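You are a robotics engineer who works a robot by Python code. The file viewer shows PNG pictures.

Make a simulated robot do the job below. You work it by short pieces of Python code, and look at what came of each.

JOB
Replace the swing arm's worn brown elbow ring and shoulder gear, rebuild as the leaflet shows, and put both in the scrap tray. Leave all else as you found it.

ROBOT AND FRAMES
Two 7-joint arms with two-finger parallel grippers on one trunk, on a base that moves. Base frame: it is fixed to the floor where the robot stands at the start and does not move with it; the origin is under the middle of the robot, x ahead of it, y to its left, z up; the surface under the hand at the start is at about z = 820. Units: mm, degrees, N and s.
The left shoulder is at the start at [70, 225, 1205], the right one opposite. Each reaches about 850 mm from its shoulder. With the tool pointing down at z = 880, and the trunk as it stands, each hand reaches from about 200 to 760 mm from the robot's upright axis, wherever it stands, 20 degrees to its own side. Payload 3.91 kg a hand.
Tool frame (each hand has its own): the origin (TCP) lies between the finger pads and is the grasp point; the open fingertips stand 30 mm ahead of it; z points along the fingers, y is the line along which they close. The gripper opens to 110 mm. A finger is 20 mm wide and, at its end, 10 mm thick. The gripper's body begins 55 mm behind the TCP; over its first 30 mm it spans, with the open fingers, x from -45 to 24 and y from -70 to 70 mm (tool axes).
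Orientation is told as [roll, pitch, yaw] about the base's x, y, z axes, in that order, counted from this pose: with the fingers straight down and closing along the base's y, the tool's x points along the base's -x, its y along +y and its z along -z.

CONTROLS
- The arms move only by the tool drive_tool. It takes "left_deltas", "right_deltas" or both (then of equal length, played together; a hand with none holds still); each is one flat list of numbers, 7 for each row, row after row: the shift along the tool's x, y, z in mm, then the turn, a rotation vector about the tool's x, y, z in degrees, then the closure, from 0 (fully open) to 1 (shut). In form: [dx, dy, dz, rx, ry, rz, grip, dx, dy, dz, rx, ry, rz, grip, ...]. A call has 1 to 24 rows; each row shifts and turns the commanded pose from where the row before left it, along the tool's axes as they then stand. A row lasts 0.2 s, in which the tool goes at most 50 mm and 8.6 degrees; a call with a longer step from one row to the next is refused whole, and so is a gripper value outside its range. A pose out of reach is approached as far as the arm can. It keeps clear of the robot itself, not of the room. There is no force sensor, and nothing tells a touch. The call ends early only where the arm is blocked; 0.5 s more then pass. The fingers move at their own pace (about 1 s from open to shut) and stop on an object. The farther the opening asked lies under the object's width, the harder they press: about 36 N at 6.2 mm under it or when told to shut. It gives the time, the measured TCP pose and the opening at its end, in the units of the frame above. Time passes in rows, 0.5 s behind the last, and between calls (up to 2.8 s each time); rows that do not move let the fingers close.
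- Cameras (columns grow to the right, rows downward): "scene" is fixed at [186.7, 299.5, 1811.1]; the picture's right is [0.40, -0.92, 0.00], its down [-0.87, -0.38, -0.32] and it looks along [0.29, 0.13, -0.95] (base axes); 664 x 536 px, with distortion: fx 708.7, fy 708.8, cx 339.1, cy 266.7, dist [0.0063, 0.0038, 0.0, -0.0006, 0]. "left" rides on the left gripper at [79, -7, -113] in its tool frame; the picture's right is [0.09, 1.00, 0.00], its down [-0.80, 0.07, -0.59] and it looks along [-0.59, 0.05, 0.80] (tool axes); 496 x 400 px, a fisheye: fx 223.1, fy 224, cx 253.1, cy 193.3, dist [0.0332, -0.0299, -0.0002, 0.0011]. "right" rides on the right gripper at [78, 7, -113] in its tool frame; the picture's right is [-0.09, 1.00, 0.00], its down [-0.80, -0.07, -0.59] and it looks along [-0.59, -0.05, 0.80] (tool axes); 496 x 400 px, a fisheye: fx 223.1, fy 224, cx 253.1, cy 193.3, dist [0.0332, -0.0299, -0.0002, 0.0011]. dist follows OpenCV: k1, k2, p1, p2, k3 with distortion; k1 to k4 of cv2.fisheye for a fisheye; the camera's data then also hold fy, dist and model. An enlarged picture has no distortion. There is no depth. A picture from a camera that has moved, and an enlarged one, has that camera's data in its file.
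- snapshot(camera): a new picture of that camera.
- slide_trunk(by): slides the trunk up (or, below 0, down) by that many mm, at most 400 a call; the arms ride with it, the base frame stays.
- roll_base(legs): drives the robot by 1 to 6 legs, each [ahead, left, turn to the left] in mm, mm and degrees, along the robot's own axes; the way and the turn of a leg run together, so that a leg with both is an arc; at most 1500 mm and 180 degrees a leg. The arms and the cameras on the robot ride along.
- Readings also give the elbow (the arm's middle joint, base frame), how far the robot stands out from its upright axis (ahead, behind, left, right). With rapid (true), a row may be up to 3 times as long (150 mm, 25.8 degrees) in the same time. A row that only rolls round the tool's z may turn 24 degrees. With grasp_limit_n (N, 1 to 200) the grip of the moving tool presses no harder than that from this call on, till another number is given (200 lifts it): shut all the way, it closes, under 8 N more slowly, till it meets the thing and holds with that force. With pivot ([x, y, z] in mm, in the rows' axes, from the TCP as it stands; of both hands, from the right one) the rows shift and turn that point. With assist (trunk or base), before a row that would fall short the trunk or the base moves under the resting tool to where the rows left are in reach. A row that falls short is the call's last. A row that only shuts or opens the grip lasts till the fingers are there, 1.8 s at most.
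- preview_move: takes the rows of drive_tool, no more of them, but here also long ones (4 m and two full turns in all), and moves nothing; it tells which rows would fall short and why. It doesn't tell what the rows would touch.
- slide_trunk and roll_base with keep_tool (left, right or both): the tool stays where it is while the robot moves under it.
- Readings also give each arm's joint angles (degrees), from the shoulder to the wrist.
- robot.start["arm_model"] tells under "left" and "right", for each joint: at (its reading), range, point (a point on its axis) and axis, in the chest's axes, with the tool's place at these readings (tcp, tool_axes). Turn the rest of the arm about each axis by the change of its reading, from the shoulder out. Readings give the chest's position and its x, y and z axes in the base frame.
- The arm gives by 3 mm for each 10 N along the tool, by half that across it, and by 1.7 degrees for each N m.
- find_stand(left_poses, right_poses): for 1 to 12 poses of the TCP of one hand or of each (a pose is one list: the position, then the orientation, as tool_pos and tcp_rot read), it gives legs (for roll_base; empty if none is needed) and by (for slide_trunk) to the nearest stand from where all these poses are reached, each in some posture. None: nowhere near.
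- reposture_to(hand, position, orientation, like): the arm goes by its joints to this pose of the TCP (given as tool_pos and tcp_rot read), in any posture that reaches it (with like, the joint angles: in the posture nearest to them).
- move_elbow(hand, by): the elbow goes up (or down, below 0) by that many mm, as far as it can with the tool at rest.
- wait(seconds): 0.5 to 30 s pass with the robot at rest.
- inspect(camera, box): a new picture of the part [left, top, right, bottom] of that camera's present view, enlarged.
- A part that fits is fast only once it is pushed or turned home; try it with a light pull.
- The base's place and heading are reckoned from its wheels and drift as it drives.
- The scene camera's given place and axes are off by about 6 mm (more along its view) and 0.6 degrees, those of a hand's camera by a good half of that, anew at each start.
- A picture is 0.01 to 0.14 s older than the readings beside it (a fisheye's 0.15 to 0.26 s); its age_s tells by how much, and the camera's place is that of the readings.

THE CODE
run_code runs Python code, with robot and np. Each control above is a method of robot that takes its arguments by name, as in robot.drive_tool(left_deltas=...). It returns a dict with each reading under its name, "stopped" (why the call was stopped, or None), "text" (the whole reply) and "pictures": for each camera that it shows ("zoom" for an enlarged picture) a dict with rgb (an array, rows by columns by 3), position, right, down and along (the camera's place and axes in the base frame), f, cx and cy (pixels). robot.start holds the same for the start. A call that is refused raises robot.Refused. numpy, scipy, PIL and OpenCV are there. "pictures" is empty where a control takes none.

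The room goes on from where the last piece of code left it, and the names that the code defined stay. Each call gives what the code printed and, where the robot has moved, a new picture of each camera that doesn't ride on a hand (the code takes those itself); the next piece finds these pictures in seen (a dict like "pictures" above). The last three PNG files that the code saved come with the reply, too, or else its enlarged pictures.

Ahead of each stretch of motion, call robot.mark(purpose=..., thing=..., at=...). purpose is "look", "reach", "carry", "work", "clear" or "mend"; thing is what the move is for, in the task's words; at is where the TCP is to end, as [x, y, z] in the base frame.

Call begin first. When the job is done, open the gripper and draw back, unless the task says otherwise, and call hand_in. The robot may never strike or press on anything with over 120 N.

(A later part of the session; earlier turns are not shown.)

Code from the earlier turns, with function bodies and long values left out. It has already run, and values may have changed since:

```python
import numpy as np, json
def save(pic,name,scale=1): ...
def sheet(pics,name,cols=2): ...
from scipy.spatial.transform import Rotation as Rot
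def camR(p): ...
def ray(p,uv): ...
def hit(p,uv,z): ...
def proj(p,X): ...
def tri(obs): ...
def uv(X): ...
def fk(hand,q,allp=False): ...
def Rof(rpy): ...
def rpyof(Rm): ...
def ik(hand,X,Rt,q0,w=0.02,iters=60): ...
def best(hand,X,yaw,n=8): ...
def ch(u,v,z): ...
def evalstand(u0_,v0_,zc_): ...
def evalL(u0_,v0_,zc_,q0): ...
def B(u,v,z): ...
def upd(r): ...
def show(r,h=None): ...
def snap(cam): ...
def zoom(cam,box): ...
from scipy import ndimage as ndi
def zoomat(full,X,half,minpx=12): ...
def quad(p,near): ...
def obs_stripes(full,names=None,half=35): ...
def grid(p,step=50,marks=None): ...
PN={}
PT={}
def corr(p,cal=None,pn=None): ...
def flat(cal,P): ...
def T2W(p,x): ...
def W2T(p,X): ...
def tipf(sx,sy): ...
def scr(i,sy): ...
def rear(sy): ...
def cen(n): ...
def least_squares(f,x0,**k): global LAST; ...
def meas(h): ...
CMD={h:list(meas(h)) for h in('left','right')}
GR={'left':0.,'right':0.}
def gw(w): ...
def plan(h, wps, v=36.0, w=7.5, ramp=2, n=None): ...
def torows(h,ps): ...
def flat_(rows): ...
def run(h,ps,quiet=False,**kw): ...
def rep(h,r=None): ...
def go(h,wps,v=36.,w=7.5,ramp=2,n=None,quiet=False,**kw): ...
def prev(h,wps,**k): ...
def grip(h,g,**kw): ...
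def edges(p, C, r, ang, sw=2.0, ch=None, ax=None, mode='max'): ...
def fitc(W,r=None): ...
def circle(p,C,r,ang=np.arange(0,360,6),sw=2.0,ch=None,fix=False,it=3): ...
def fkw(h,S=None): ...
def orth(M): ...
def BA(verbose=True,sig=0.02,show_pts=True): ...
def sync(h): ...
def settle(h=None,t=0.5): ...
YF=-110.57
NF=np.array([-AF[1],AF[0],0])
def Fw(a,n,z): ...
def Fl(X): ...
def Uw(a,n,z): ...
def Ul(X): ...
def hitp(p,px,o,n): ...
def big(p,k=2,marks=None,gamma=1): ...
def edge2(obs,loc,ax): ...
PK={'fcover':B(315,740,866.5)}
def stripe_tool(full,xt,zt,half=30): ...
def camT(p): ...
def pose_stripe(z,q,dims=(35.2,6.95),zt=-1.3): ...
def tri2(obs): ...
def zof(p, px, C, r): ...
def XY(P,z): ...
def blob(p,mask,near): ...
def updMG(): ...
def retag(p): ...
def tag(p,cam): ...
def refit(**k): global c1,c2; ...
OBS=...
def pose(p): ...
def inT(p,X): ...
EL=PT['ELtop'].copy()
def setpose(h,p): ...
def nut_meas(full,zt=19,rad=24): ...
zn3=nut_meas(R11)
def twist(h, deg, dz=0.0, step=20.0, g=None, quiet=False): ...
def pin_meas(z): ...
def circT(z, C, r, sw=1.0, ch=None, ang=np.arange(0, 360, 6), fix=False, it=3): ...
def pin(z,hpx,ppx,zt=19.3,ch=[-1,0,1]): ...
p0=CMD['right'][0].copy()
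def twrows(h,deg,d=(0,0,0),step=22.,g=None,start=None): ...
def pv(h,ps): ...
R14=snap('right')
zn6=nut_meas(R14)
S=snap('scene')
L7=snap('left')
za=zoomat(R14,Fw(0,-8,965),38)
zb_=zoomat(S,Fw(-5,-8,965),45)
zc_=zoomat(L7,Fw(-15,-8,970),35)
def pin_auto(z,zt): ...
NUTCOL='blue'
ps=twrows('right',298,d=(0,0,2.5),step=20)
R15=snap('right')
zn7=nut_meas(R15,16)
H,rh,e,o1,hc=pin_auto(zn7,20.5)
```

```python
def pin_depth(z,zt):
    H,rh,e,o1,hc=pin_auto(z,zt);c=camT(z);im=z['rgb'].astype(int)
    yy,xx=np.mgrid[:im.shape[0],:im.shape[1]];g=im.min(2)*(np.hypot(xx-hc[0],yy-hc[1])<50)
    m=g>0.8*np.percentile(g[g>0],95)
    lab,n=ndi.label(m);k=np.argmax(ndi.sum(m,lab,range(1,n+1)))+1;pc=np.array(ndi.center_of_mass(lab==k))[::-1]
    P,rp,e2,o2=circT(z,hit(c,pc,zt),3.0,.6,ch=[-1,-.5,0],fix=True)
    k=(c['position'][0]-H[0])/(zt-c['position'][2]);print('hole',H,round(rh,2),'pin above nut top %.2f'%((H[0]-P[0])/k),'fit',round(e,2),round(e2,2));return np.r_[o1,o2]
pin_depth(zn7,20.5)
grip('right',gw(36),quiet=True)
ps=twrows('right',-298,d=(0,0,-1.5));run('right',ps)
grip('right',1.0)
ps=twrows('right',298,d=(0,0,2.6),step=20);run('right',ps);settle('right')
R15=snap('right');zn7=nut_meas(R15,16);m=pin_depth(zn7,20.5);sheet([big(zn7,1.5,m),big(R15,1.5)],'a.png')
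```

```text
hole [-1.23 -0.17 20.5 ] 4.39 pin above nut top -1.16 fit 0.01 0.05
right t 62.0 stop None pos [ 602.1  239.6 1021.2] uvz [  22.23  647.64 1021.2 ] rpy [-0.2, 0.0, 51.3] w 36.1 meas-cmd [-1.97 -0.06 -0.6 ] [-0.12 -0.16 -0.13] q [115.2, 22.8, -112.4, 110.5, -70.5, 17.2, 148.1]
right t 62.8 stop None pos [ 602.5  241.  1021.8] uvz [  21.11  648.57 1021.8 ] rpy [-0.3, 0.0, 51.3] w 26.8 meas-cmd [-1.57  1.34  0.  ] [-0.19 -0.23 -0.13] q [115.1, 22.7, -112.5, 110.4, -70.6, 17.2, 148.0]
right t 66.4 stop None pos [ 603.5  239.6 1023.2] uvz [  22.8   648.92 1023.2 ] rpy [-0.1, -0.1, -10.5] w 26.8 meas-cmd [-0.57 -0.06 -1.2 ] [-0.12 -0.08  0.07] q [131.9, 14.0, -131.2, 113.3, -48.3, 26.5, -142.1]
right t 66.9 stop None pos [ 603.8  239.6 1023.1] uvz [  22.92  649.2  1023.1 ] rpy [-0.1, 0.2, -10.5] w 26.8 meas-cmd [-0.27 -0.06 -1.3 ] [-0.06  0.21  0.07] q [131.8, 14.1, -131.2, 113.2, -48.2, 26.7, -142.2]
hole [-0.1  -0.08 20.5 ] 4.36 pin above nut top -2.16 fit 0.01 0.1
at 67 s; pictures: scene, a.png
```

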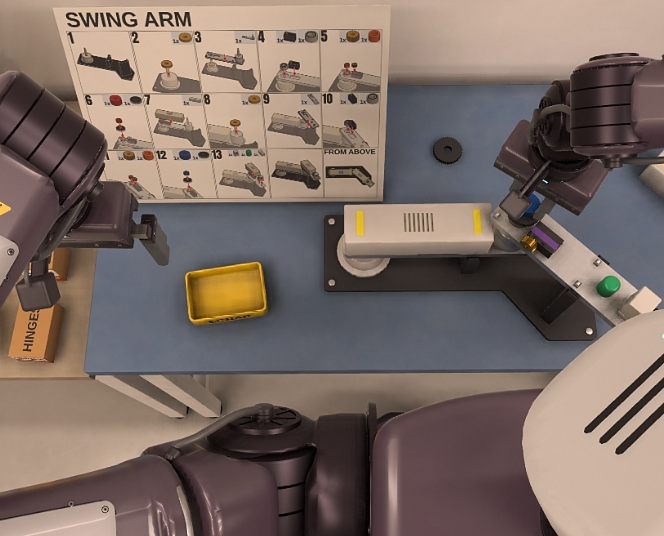

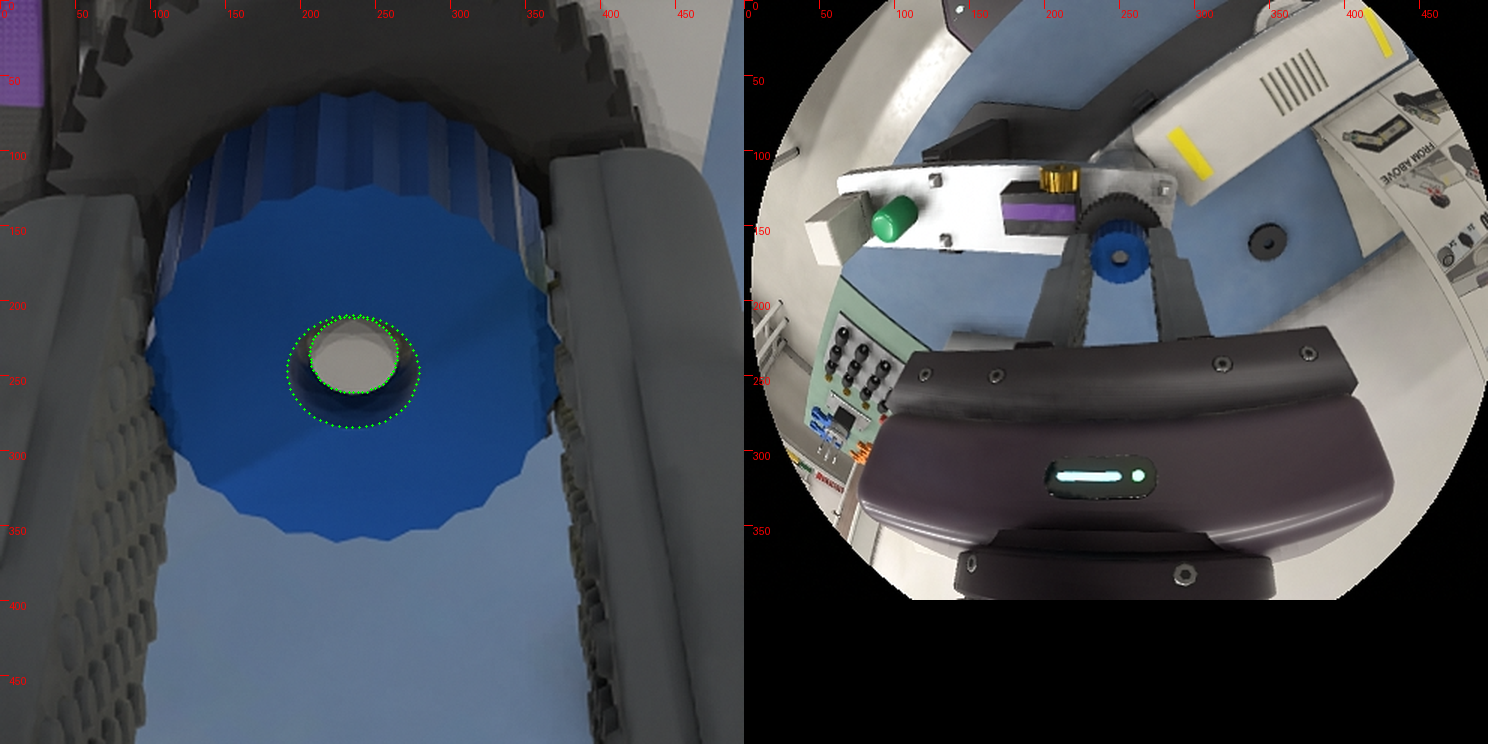

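```python
def pin_depth(z,zt,guess):
    H,rh,e,o1,hc=pin_auto(z,zt);c=camT(z)
    k=(c['position'][0]-H[0])/(zt-c['position'][2])
    im=ndi.gaussian_filter(z['rgb'][...,0].astype(float),.8)
    ds=np.arange(-3,12,.05);sc=[]
    for d in ds:
        a=np.radians(np.arange(140,221,5));e_=np.c_[np.cos(a),np.sin(a),0*a]
        f=lambda r:(lambda px:ndi.map_coordinates(im,[px[:,1],px[:,0]],order=1))(proj(c,H+[0,0,d]+r*e_))
        sc.append((f(2.85)-f(3.15)).mean())
    d=ds[np.argmax(sc)];print('hole',H,round(rh,2),'pin above nut top %.2f'%-d,'score',round(max(sc)));
    return np.r_[o1,proj(c,H+[0,0,d]+3*e_)],-d
pin_depth(zn7,20.5,0);pin_depth(zn3,19.3,0)
grip('right',gw(36),quiet=True)
ps=twrows('right',-298,d=(0,0,-1.8));run('right',ps,quiet=True)
grip('right',1.0)
ps=twrows('right',298,d=(0,0,3.0),step=20);run('right',ps,quiet=True);settle('right')
R15=snap('right');zn7=nut_meas(R15,16);m,d=pin_depth(zn7,20.5,0);sheet([big(zn7,1.5,m),big(R15,1.5)],'a.png')
```

```text
hole [-0.1  -0.08 20.5 ] 4.36 pin above nut top -2.25 score 103
hole [-0.32 -0.18 19.3 ] 4.44 pin above nut top 1.40 score 177
right t 72.2 stop None pos [ 602.1  242.9 1022.6] uvz [  19.21  648.96 1022.6 ] rpy [0.0, 0.2, 51.5] w 26.1 meas-cmd [-1.97  3.24  0.  ] [-0.16  0.12  0.07] q [114.6, 22.9, -111.3, 110.0, -71.8, 17.3, 147.2]
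right t 76.3 stop None pos [ 603.8  239.8 1024.6] uvz [  22.73  649.28 1024.6 ] rpy [0.0, 0.3, -10.5] w 25.2 meas-cmd [-0.27  0.14 -1.  ] [0.05 0.29 0.07] q [133.2, 13.4, -132.6, 113.4, -46.3, 27.5, -141.5]
hole [ 1.02  0.03 20.5 ] 4.32 pin above nut top -3.25 score 84
at 76 s; pictures: scene, a.png
```

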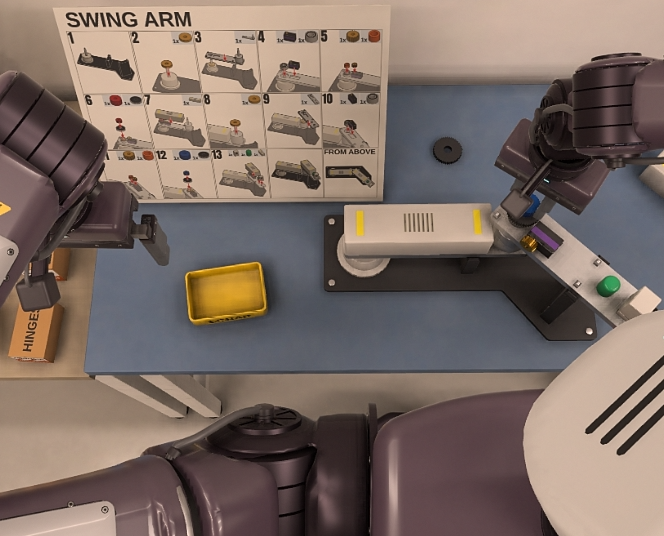

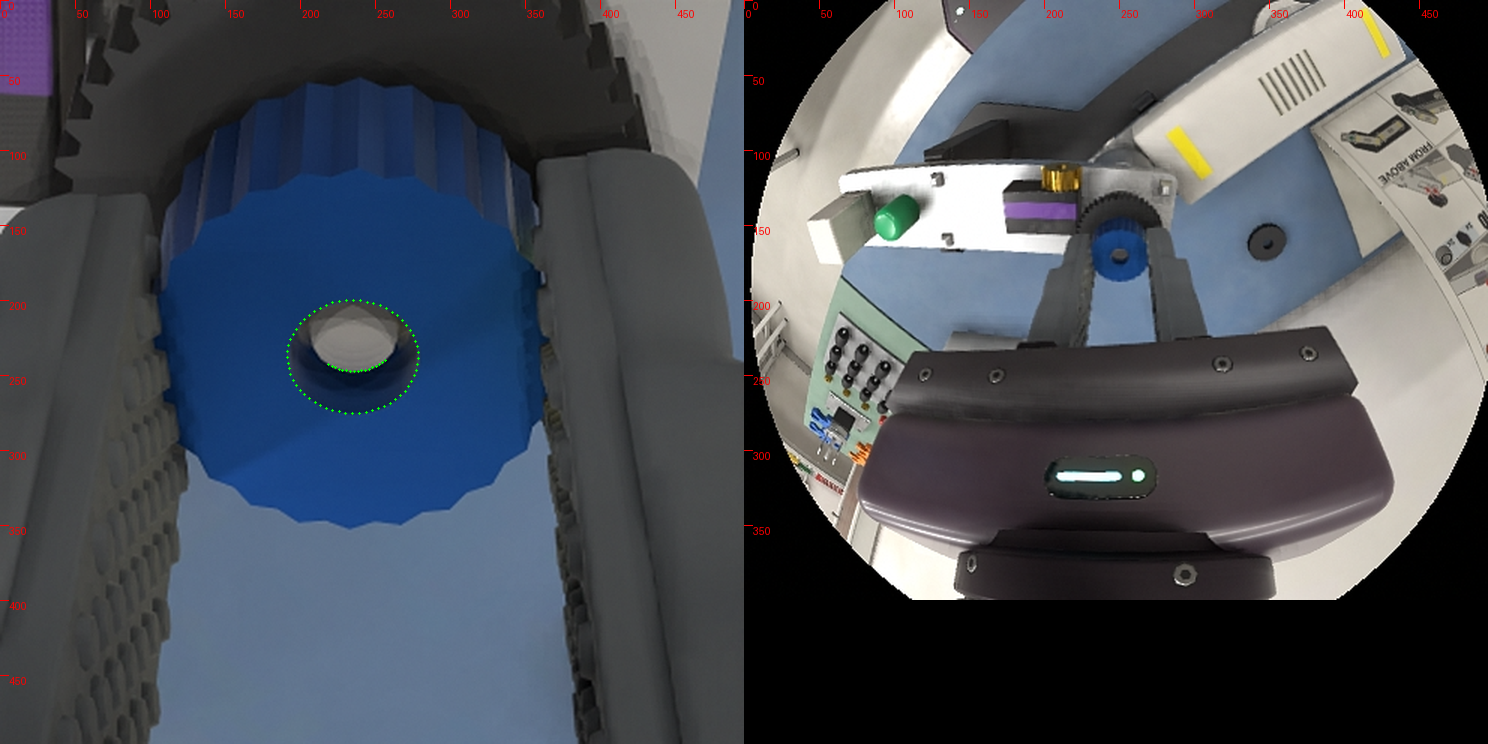

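```python
turned=110+310+298*3;last=d;outs=[]
for i in range(4):
    grip('right',gw(35),quiet=True)
    run('right',twrows('right',-298,d=(0,0,-2.0),step=23),quiet=True)
    grip('right',1.0,quiet=True)
    run('right',twrows('right',298,d=(0,0,3.03),step=22),quiet=True);settle('right');turned+=298
    R15=snap('right');zn7=nut_meas(R15,16);m,d=pin_depth(zn7,21,0);outs.append(big(zn7,1,m));print('turns',turned/360,'step',last-d)
    if not 0.7<last-d<1.4: break
    last=d
sheet(outs,'a.png',4)
```

```text
right t 85.3 stop None pos [ 604.7  239.9 1027.7] uvz [  23.    650.14 1027.7 ] rpy [0.0, 0.1, -10.4] w 26.4 meas-cmd [0.63 0.24 1.07] [0.02 0.1  0.17] q [132.5, 14.3, -131.2, 113.1, -48.2, 27.3, -142.5]
hole [ 0.15 -0.12 21.  ] 4.64 pin above nut top -7.25 score 28
turns 4.477777777777778 step 3.9999999999999867
at 85 s; pictures: scene, a.png
```

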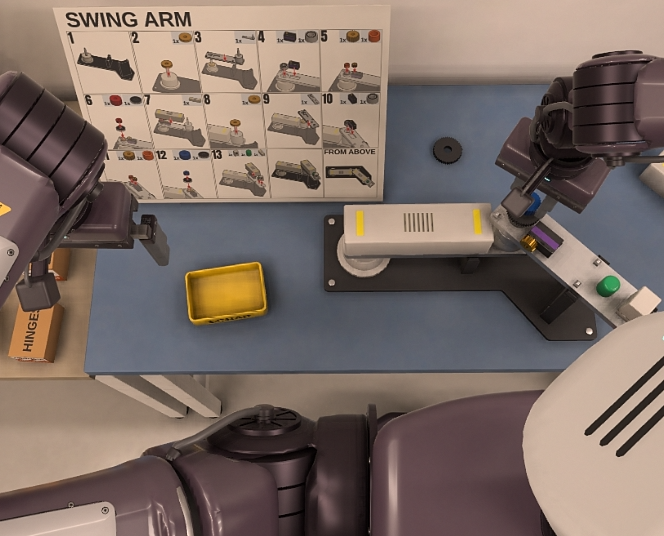

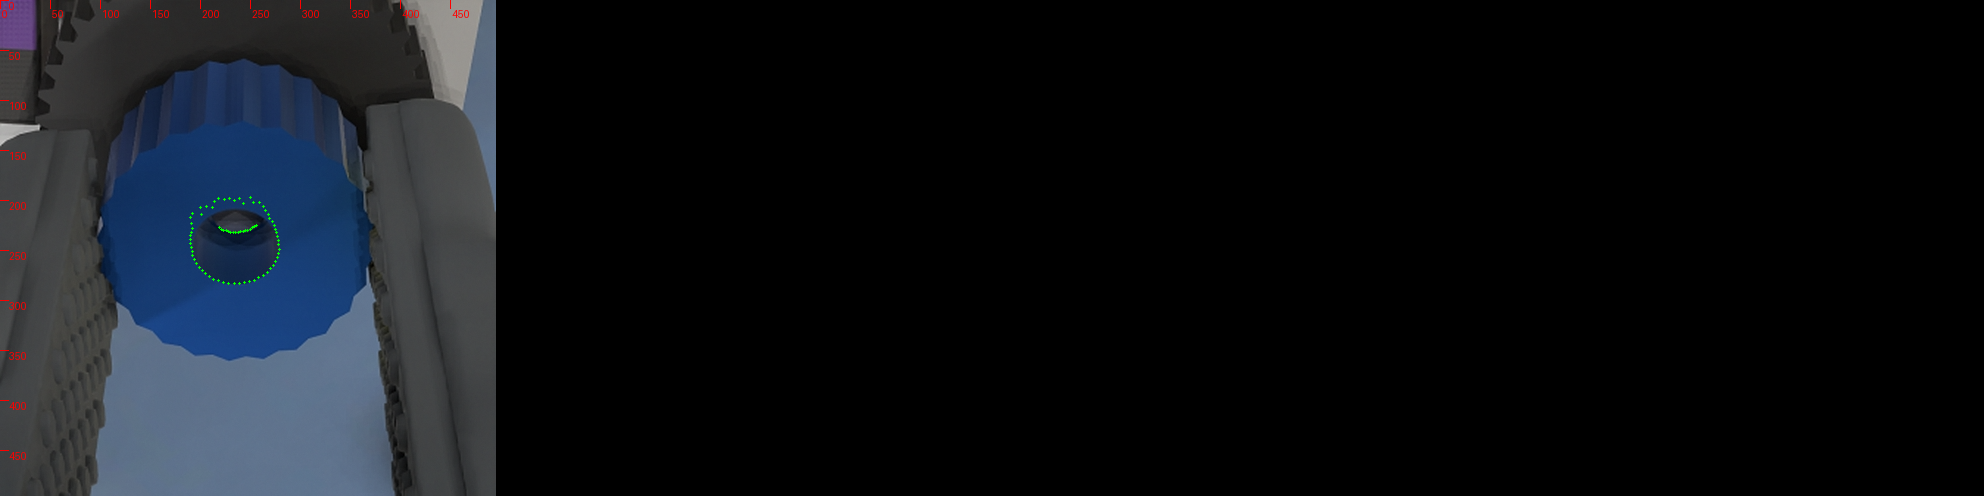

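```python
def face(z,zt,col='blue'):
    im=z['rgb'].astype(float);c=camT(z);px=proj(c,[[8,0,zt],[-8,0,zt],[0,8,zt],[0,-8,zt]]).round().astype(int)
    ref=np.median([im[y,x] for x,y in px],0)
    ch=2 if col=='blue' else 0
    out=[]
    for a in np.radians(np.r_[np.arange(-45,45,1.5),np.arange(135,225,1.5)]):
        ss=np.linspace(11,17,121);P=np.c_[ss*np.cos(a),ss*np.sin(a),zt+0*ss];q=proj(c,P)
        v=np.stack([ndi.map_coordinates(im[...,j],[q[:,1],q[:,0]],order=1) for j in range(3)],1)
        d=np.linalg.norm(v-v[:6].mean(0),axis=1);i=np.argmax(d>22);out.append(P[i])
    W=np.array(out);cc,r,e=fitc(W);return cc,r,e
a=face(zn3,18.7);b=face(zn7,21.5);print(a,b)
ztn=(21.5+111)*a[1]/b[1]-111;print(ztn,face(zn7,ztn))
```

```text
(array([ 0.07, -0.11]), np.float64(13.699801262637411), np.float64(0.15573122382220372)) (array([-0.43, -0.11]), np.float64(13.750555786867357), np.float64(0.16258826954065686))
21.010930716932137 (array([-0.14, -0.06]), np.float64(13.689893555266522), np.float64(0.16891631086700176))
at 85 s; pictures: none, as the robot has not moved
```

```python
setpose('right',R15);p0=CMD['right'][0].copy()
PK['bnut']=B(100,755,854.2);pk=PK['bnut']
robot.mark(purpose='carry',thing='blue nut',at=pk.round().tolist())
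wp=[dict(p=p0+[0,0,28],r=12,v=10),dict(p=XY(pk,1020),r=45,yaw=YF+25),dict(p=XY(pk,885),yaw=YF,r=10),dict(p=XY(pk,862),v=14),dict(p=pk,v=4)]
prev('right',wp);go('right',wp);settle('right')
R16=snap('right');zn8=nut_meas(R16,16);print(face(zn8,21))
save(big(R16,2),'a.png')
```

```text
23 rows: every row is in reach
right t 90.0 stop None pos [729.5 211.4 853.5] uvz [ 99.2  753.01 853.5 ] rpy [0.1, -0.1, -110.3] w 26.4 meas-cmd [-2.14 -0.07 -0.7 ] [-0.13 -0.06  0.27] q [96.0, 20.4, -127.2, 80.7, -55.9, 10.7, -74.7]
right t 90.5 stop None pos [729.5 211.4 853.5] uvz [ 99.2  753.01 853.5 ] rpy [0.0, -0.1, -110.3] w 26.4 meas-cmd [-2.14 -0.07 -0.7 ] [-0.09  0.03  0.27] q [96.0, 20.4, -127.2, 80.6, -55.9, 10.7, -74.7]
(array([-0.25, -0.13]), np.float64(13.56172080876478), np.float64(0.1574191330703103))
at 91 s; pictures: scene, a.png
```

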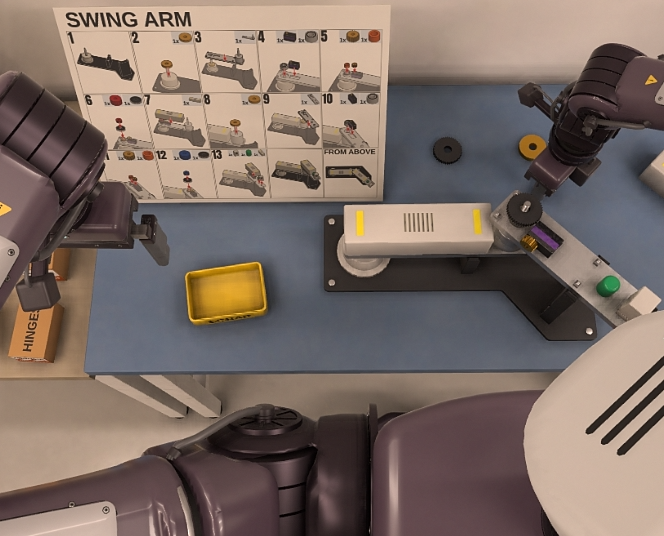

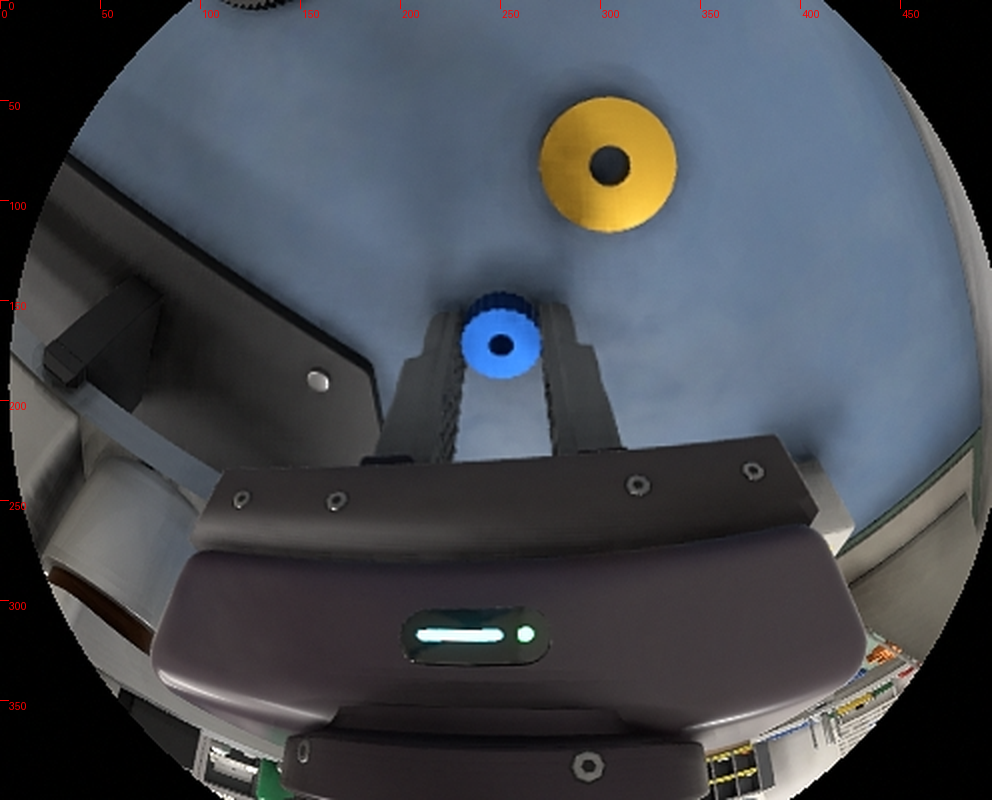

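```python
robot.mark(purpose='clear',thing='blue nut',at=(pk+[0,0,40]).round().tolist())
PK['bnut_cmd']=[a.copy() for a in CMD['right']]
grip('right',gw(42));settle('right')
R17=snap('right');zn9=nut_meas(R17,16);print(face(zn9,21));print(circT(zn8,[-.2,-.1,21],4.4,.7,ch=[0,0,1])[:3],circT(zn9,[-.2,-.1,21],4.4,1.2,ch=[0,0,1])[:3])
zr=zoomat(R17,PT['ring'],28);C,r,e,px=circle(zr,PT['ring'],21,sw=3,ch=[-1,0,1]);print('ring',C-PT['ring'],r,e);OBS.append((zr,'ring',proj(corr(zr),C)))
S=snap('scene');L8=snap('left');obs_stripes(L8,['y1','y2'],half=32)
ze4=zoomat(S,EL-[0,0,12],36);ze5=zoomat(L8,EL-[0,0,15],22);zw=zoomat(R17,EL-[0,0,55],35)
save(big(ze4,2,gamma=.7),'a.png');sheet([big(ze5,2,gamma=.7),big(zw,2,gamma=.7)],'b.png')
```

```text
right t 91.3 stop None pos [729.6 212.7 853.2] uvz [ 98.05 753.62 853.2 ] rpy [0.0, -0.1, -110.3] w 41.7 meas-cmd [-2.04  1.23 -1.  ] [-0.09  0.03  0.27] q [95.8, 20.3, -127.2, 80.5, -55.9, 10.7, -74.7]
right t 91.8 stop None pos [729.7 212.7 853.4] uvz [ 98.09 753.71 853.4 ] rpy [0.0, -0.1, -110.5] w 41.7 meas-cmd [-1.94  1.23 -0.8 ] [-0.09  0.04  0.07] q [95.9, 20.3, -127.2, 80.5, -55.9, 10.7, -74.7]
(array([-0.68, -0.15]), np.float64(13.596565662849006), np.float64(0.13588516871339795))
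(array([-0.27, -0.1 , 21.  ]), np.float64(4.363493182004501), np.float64(0.011256775299615995)) (array([-0.68, -0.06, 21.  ]), np.float64(4.388448703272231), np.float64(0.009249689805920003))
ring [-0.99  1.27  0.  ] 20.925030043750862 0.026027736090208364
left y1 [-191.03  641.9   940.17] [34.69  9.44 34.61  9.4 ]
left y2 [-36.74 645.65 940.18] [34.6   9.37 34.68  9.32]
at 92 s; pictures: scene, a.png, b.png
```

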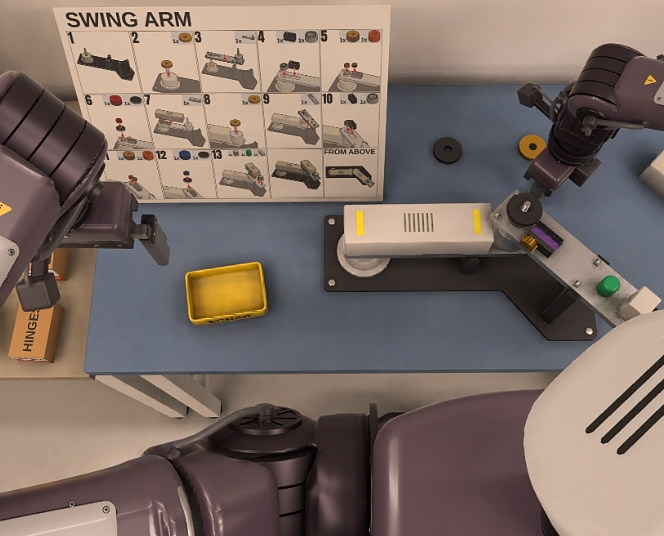

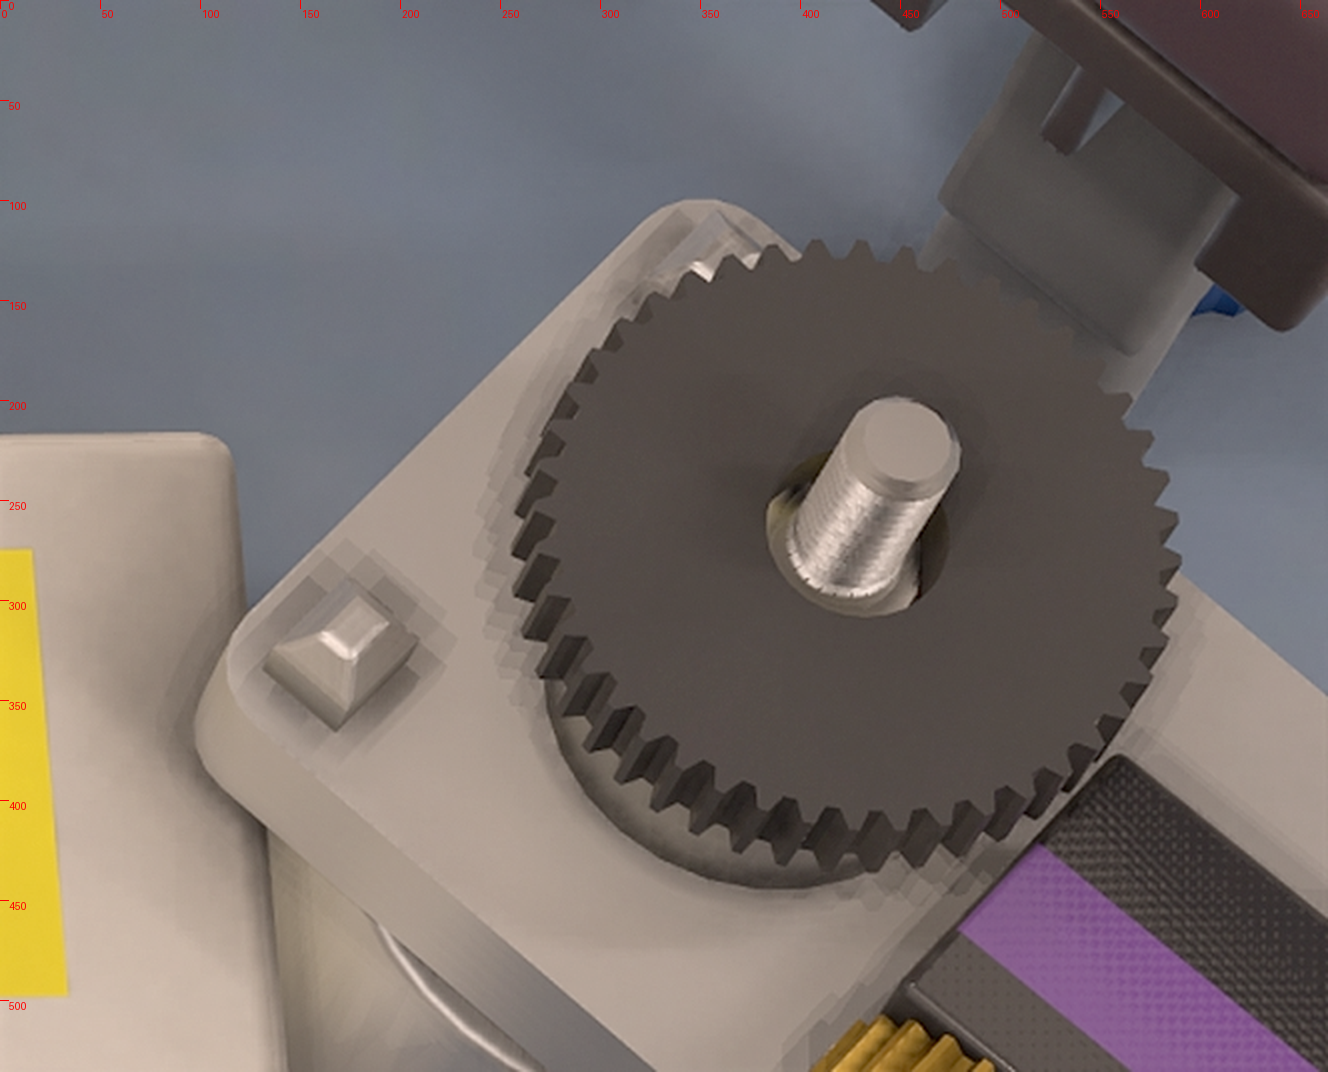

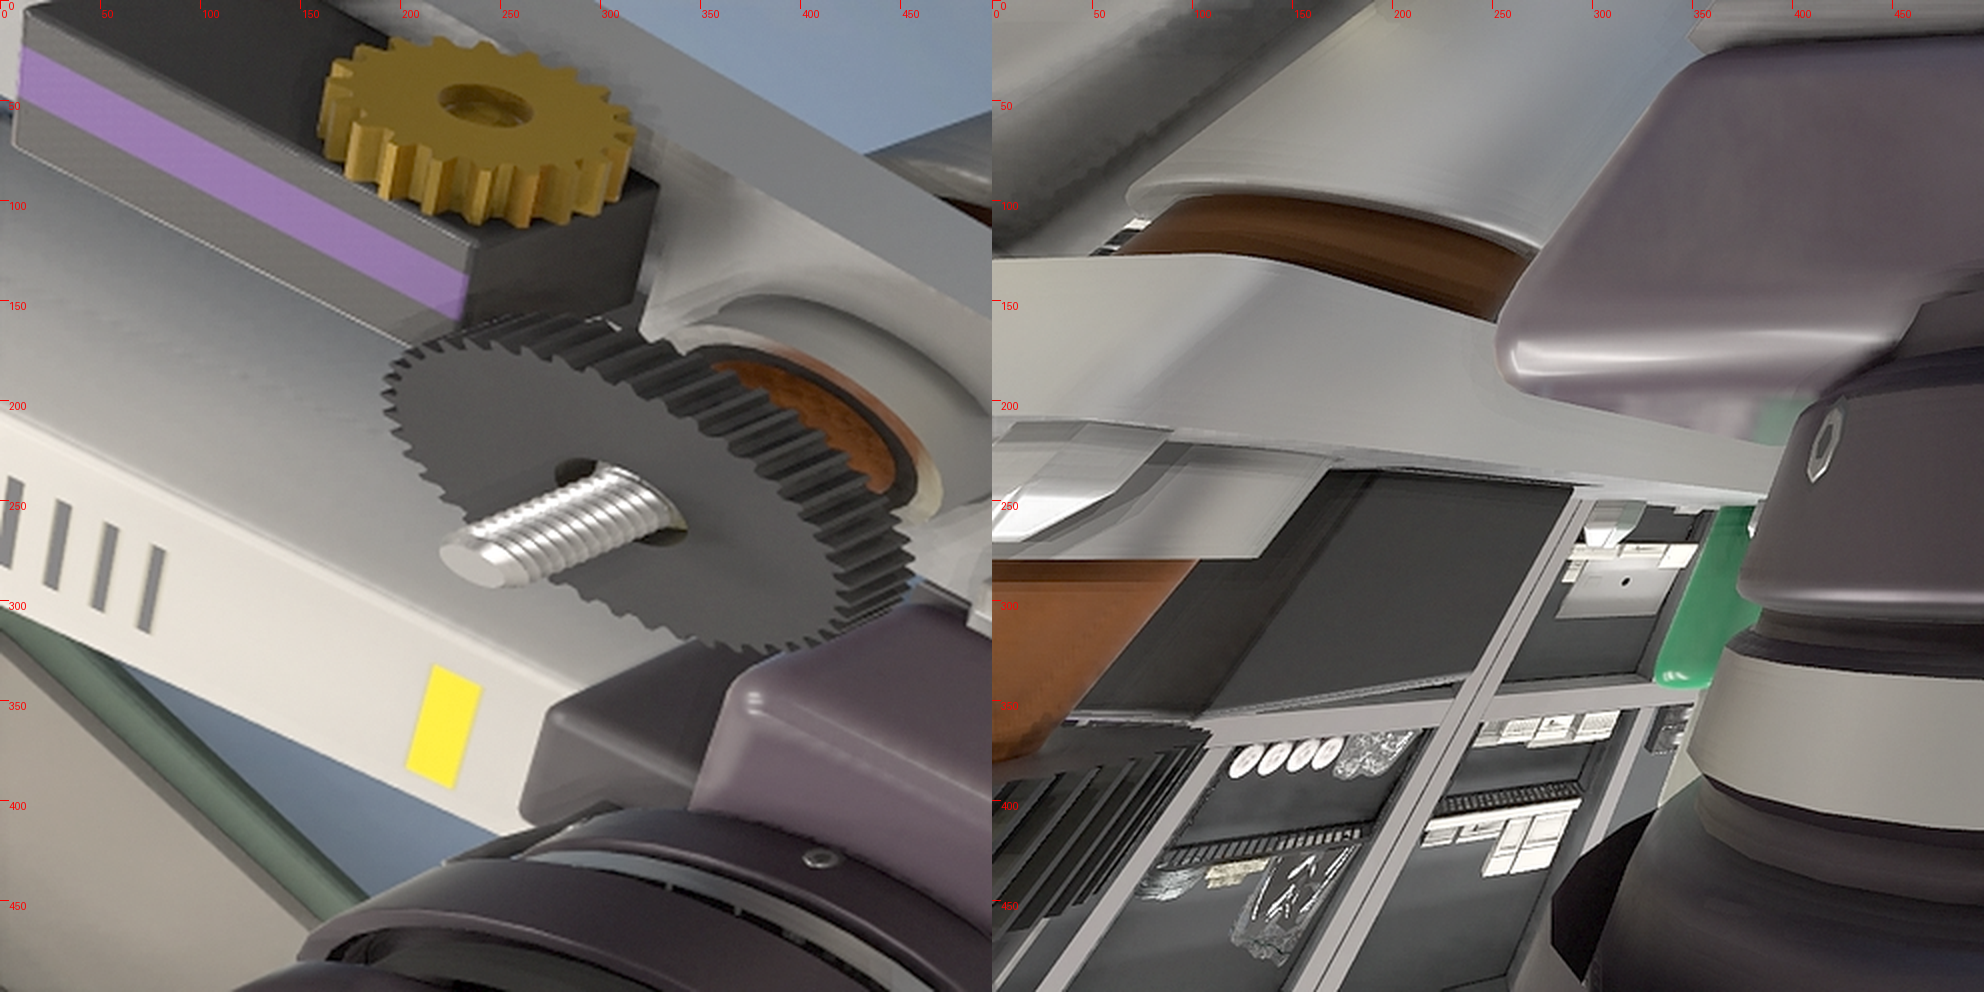

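```python
OBS.append((ze5,'ELtop',np.array([236.5,283.])))
refit(verbose=False);EL=PT['ELtop'].copy();print(EL,Fl(EL),PN['right',91.8],PN['left',91.8])
print('left: gear top',tri2([(ze4,(428.5,267)),(ze5,(310.5,251))]))
q=corr(zw);print(q['position'],np.linalg.norm((q['position']-EL)[:2]))
for n,px,rs in[('post top',(110,92),(24,25,26)),('ring bottom',(110,97),(21,)),('bearing top',(60,279),(14,16)),('gear bottom',(20,384),(23,)),('gear bottom',(60,364),(23,))]:
    print(n,[zof(zw,px,EL,r) for r in rs])
for n,px in[('plate bot',(230,155)),('plate top',(230,232))]: print(n,Fl(hitp(zw,px,Fw(0,28,0),NF)))
zw2=zoomat(R17,EL-[0,0,28],17);zw3=zoomat(R17,EL-[0,0,58],22)
def ring3(C,r,z,n=60): a=np.linspace(0,2*np.pi,n,endpoint=False);return np.c_[C[0]+r*np.cos(a),C[1]+r*np.sin(a),z+0*a]
sheet([big(zw2,2,gamma=.7),big(zw3,2,gamma=.7)],'a.png')
```

```text
[602.75 240.34 999.21] [-44.24   0.08 999.21] [ 0.25 -0.66  0.16 -0.01 -0.02 -0.04] [ 0.25  0.63  0.2   0.17 -0.11 -0.14]
left: gear top (array([603.8 , 239.88, 982.98]), array([0.27, 0.27]))
[765.98 282.58 962.47] 168.60913433069922
post top [[933.66, 928.91], [934.0, 928.57], [934.31, 928.27]]
ring bottom [[933.7, 930.77]]
bearing top [[963.03, 963.13], [963.02, 963.13]]
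gear bottom [[974.48, 977.79]]
gear bottom [[972.93, 975.45]]
plate bot [-48.35  28.   942.8 ]
plate top [-32.84  28.   955.52]
at 92 s; pictures: a.png
```

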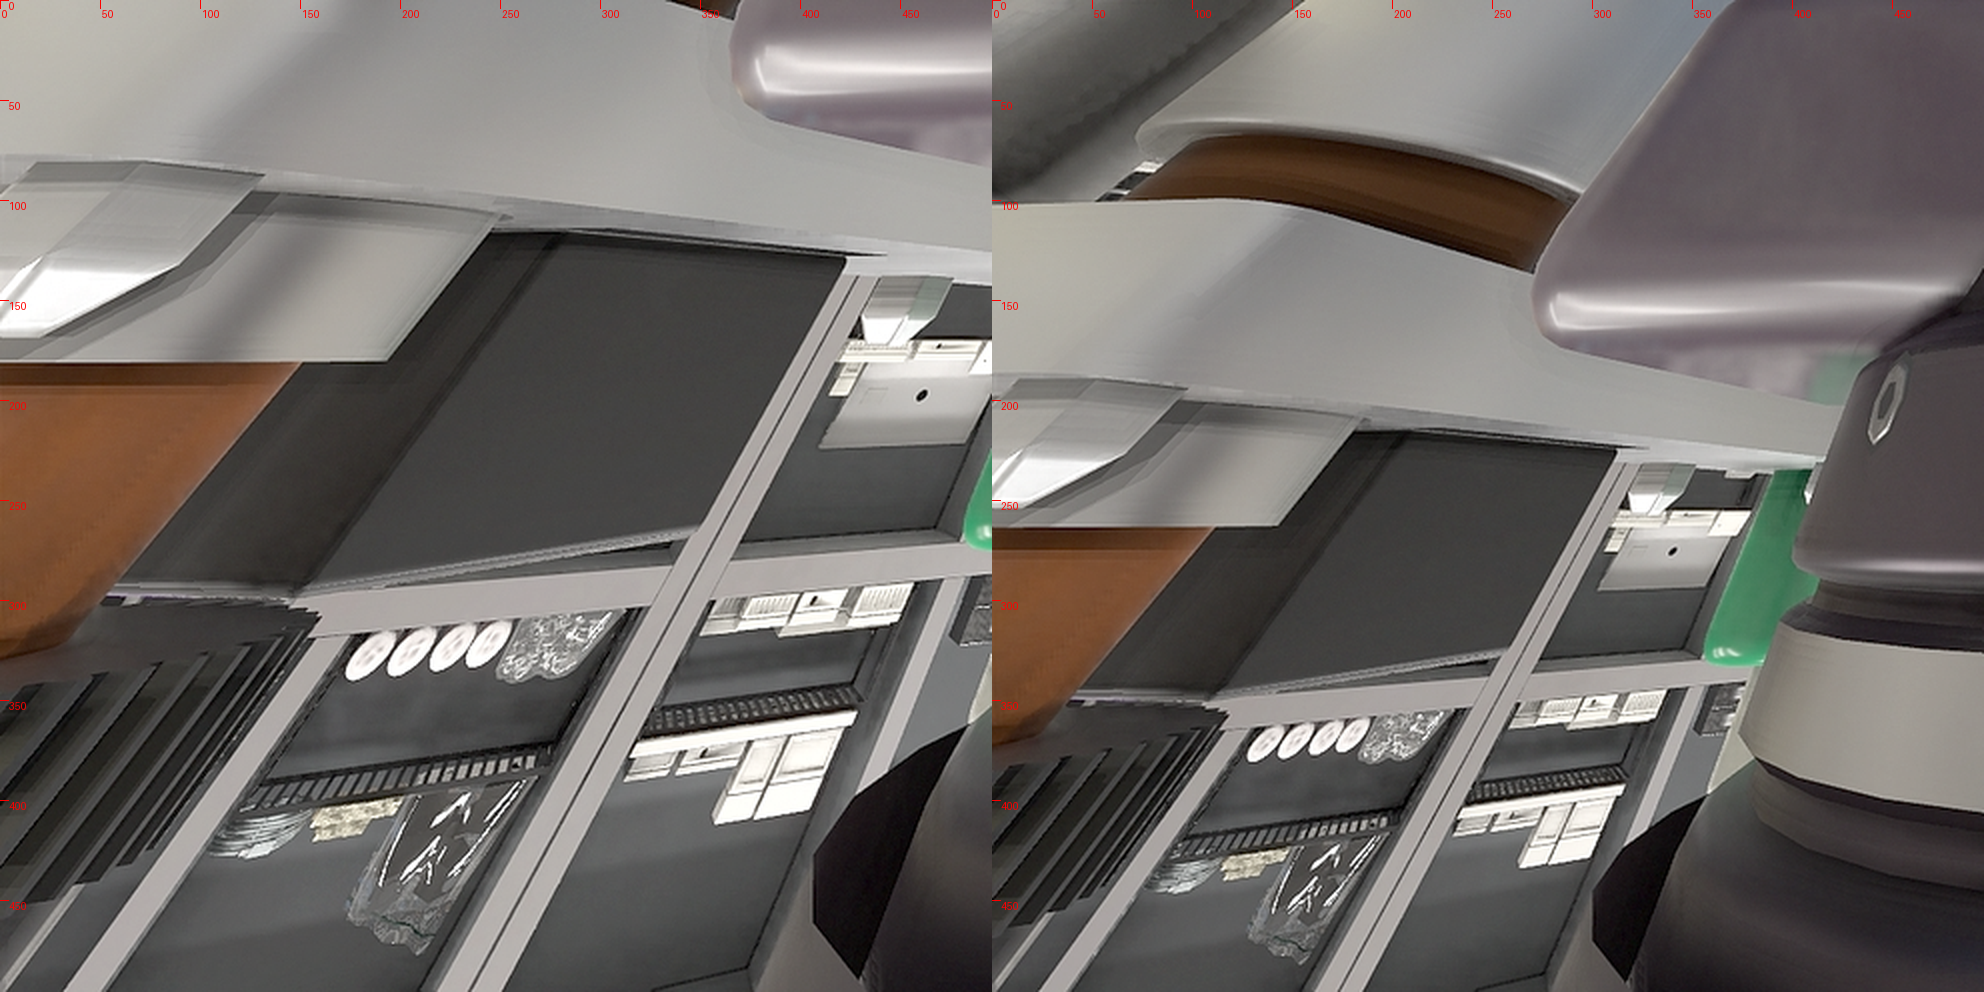

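```python
def look(h,pts=True):
    settle(h);return snap(h)
setpose('right',R17);p0=CMD['right'][0].copy()
robot.mark(purpose='reach',thing='black elbow gear',at=XY(EL,1006.5).round().tolist())
OFF=np.array([-1.5,0.3,-1.0])  # the arm lands this much off when it comes in from the bench
T=XY(EL,1006.7)+OFF
wp=[dict(p=XY(p0,1045),r=60,g=gw(60),yaw=YF),dict(p=XY(T,1045),r=25,g=gw(62)),dict(p=T,v=14)]
go('right',wp);R18=look('right')
zg=zoomat(R18,EL-[0,0,12],30);c,m=blob(zg,zg['rgb'].min(2)>215,proj(corr(zg),EL));print(c,m.sum(),hit(corr(zg),c,EL[2])-EL,pose(R18)[0]-XY(EL,1006.5))
save(big(zg,2,marks=[c,proj(corr(zg),EL)]),'a.png')
```

```text
right t 94.9 stop None pos [ 600.7  240.6 1006.5] uvz [  20.76  646.76 1006.5 ] rpy [0.1, 0.1, -110.8] w 61.5 meas-cmd [-0.55 -0.04  0.8 ] [ 0.06 -0.13 -0.23] q [116.4, 21.4, -116.7, 110.9, -65.9, 16.9, -48.6]
right t 95.4 stop None pos [ 600.9  240.8 1006.4] uvz [  20.65  647.02 1006.4 ] rpy [0.1, 0.2, -110.8] w 61.5 meas-cmd [-0.35  0.16  0.7 ] [ 0.15 -0.16 -0.23] q [116.3, 21.4, -116.7, 110.9, -65.9, 16.8, -48.6]
[238.57 320.92] 1732 [0.5  0.51 0.  ] [-1.19  0.51  0.06]
at 95 s; pictures: scene, a.png
```

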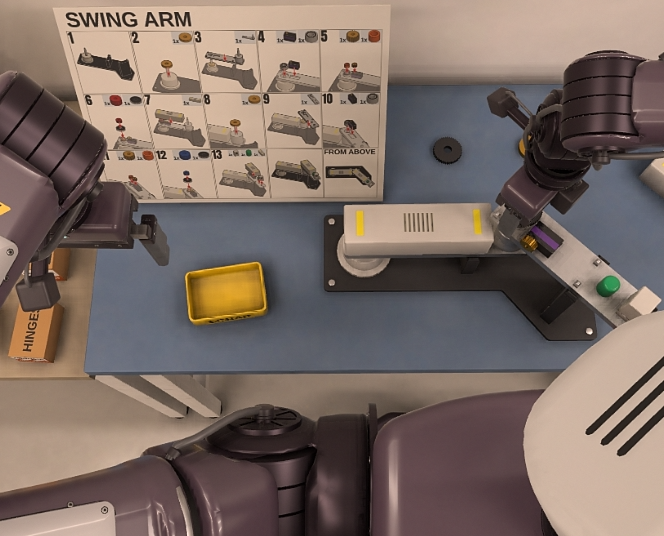

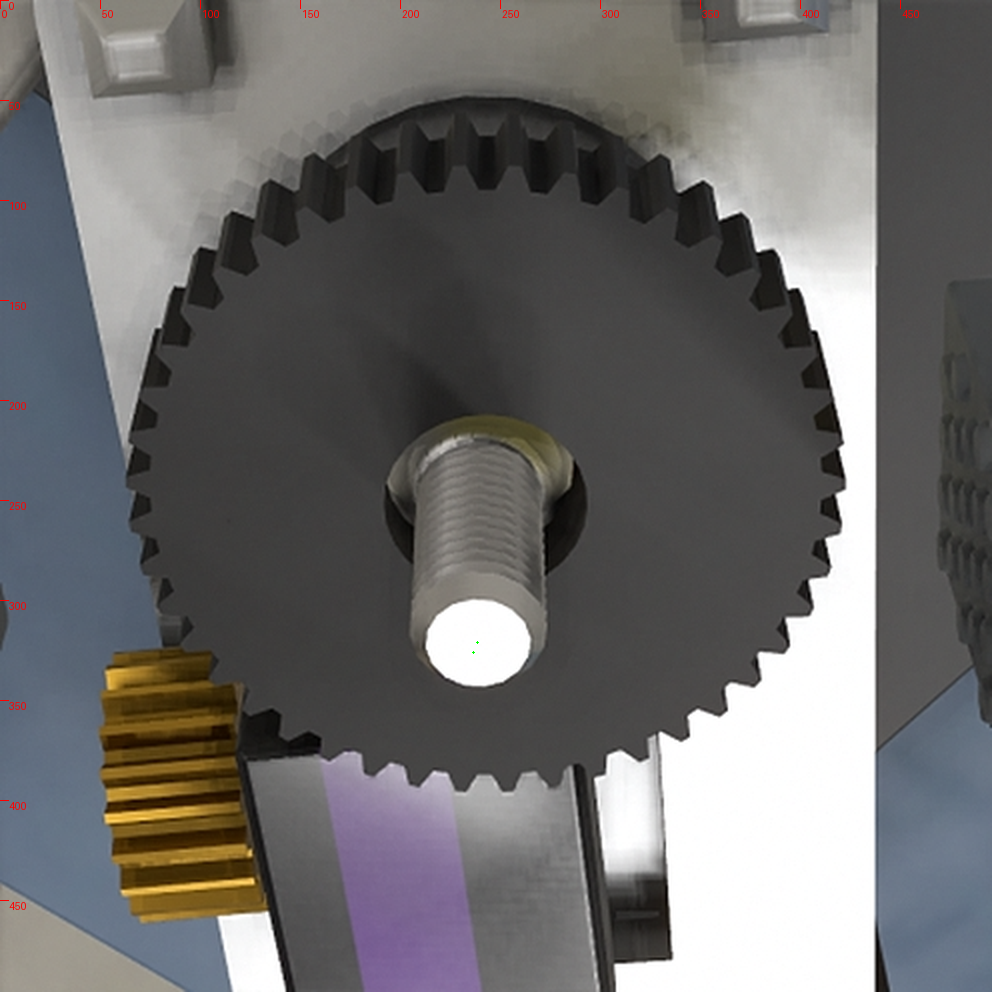

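```python
def nudge(h,d,g=None,R=None,v=3,quiet=True):
    k=dict(p=CMD[h][0]+np.array(d,float))
    if g is not None:k['g']=g
    if R is not None:k['R']=R
    return go(h,[k],v=v,ramp=1,quiet=quiet)
d=hit(corr(zg),c,EL[2])-pose(R18)[0];d[2]=0;print(d)
nudge('right',d,g=gw(54));grip('right',1.0);R19=look('right')
zg1=zoomat(R19,T2W(R19,[0,0,20]),30);GEARcmd=[a.copy() for a in CMD['right']];GEARpose=pose(R19)
CMD['right'][0]=pose(R19)[0].copy();p0=CMD['right'][0].copy()
PK['gear']=B(172,815,850.5);pk=PK['gear']
robot.mark(purpose='carry',thing='black elbow gear',at=pk.round().tolist())
go('right',[dict(p=p0+[0,0,34])],v=7);R20=look('right');zg2=zoomat(R20,T2W(R20,[0,0,20]),30)
sheet([big(zg1,1.5),big(zg2,1.5)],'a.png')
```

```text
[1.69 0.   0.  ]
right t 97.2 stop None pos [ 603.1  239.7 1006.3] uvz [  22.54  648.59 1006.3 ] rpy [-0.3, 0.2, -110.9] w 40.3 meas-cmd [ 0.17 -0.94  0.6 ] [ 0.29  0.21 -0.33] q [116.3, 21.7, -116.8, 110.5, -65.8, 17.1, -49.2]
right t 97.7 stop None pos [ 603.1  239.7 1006.3] uvz [  22.54  648.59 1006.3 ] rpy [-0.3, 0.2, -110.9] w 40.3 meas-cmd [ 0.17 -0.94  0.6 ] [ 0.29  0.21 -0.33] q [116.3, 21.7, -116.8, 110.5, -65.8, 17.1, -49.2]
right t 99.4 stop None pos [ 604.8  239.7 1039.7] uvz [  23.23  650.15 1039.7 ] rpy [-0.3, 0.2, -110.9] w 40.3 meas-cmd [ 1.03 -0.23 -0.95] [ 0.29  0.21 -0.33] q [119.7, 22.7, -114.2, 110.9, -68.6, 21.2, -49.5]
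right t 99.9 stop None pos [ 604.8  239.7 1039.6] uvz [  23.23  650.15 1039.6 ] rpy [-0.3, 0.2, -110.9] w 40.3 meas-cmd [ 1.03 -0.23 -1.05] [ 0.29  0.21 -0.33] q [119.7, 22.7, -114.2, 110.9, -68.6, 21.2, -49.5]
at 100 s; pictures: scene, a.png
```

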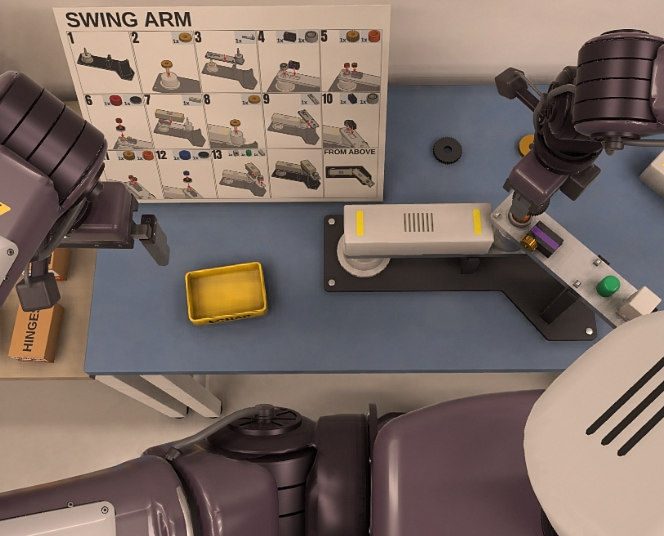

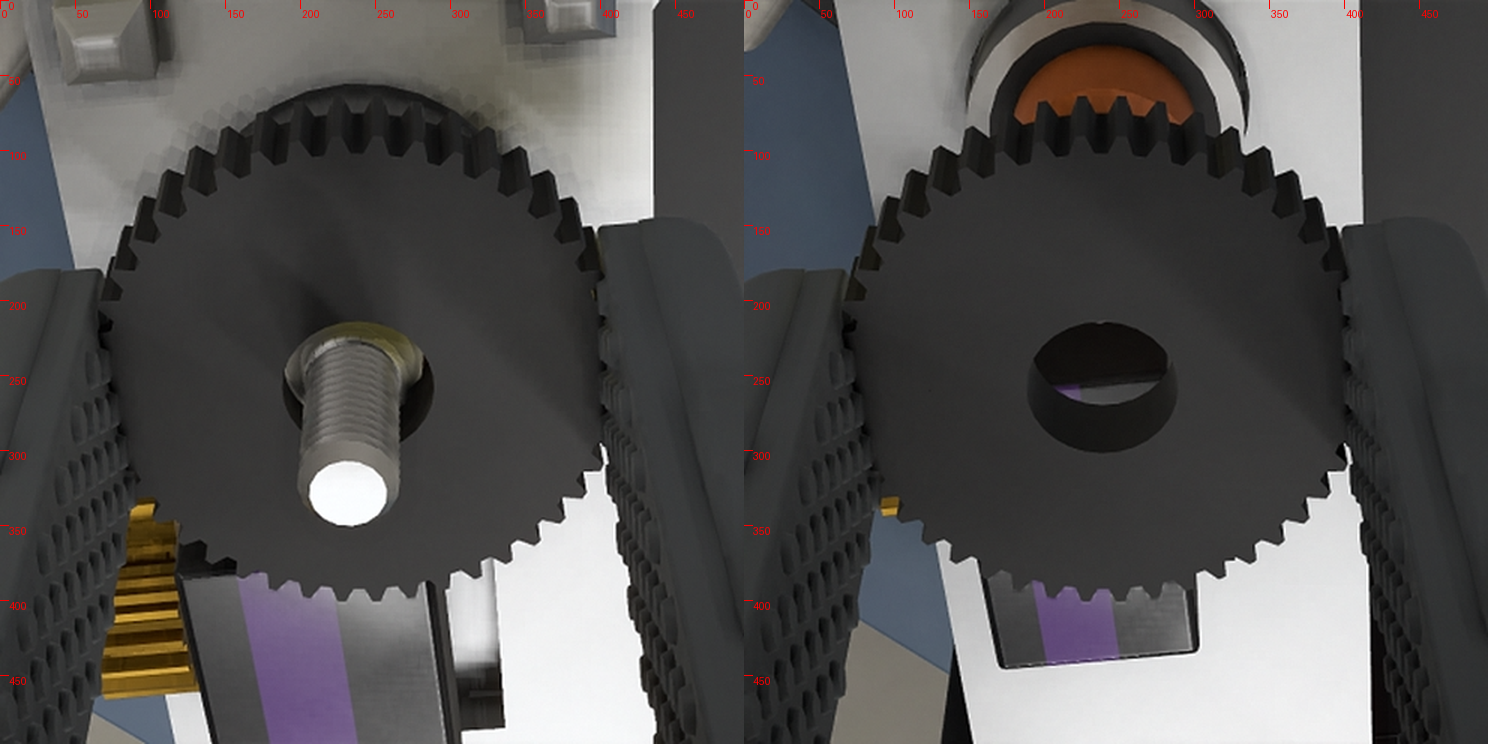

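```python
def holeT(z,zt,r,guess=(0,0),sw=1.5,ch=None):
    C,rr,e,px=circT(z,[guess[0],guess[1],zt],r,sw,ch=ch,it=4);return C,rr,e,px
print(holeT(zg1,23.5,6.37)[:3],holeT(zg2,23.5,6.37)[:3])
pkc=pk+[1.5,-.3,1.2]
wp=[dict(p=XY(pkc,1020),r=90),dict(p=XY(pkc,880),r=10),dict(p=XY(pkc,859),v=14),dict(p=pkc,v=4)]
go('right',wp);R21=look('right');zg3=zoomat(R21,T2W(R21,[0,0,20]),30);print(holeT(zg3,23.5,6.37)[:3])
save(big(R21,2),'a.png')
```

```text
(array([-0.26, -0.09, 23.5 ]), np.float64(6.344712606198931), np.float64(0.04045916581876163)) (array([-0.3 , -0.09, 23.5 ]), np.float64(6.347375799043022), np.float64(0.021096926778303438))
right t 103.3 stop None pos [816.6 169.9 851.3] uvz [172.17 816.12 851.3 ] rpy [-0.3, 0.1, -110.9] w 40.3 meas-cmd [-0.4   0.59 -0.4 ] [ 0.2   0.25 -0.33] q [91.9, 21.5, -126.9, 62.1, -57.5, 17.9, -90.8]
right t 103.8 stop None pos [816.6 170.1 851.3] uvz [171.99 816.2  851.3 ] rpy [-0.3, 0.0, -110.8] w 40.3 meas-cmd [-0.4   0.79 -0.4 ] [ 0.11  0.28 -0.23] q [91.9, 21.5, -126.9, 62.1, -57.5, 17.9, -90.7]
(array([-0.26, -0.09, 23.5 ]), np.float64(6.360897895996477), np.float64(0.016351610733459587))
at 104 s; pictures: scene, a.png
```

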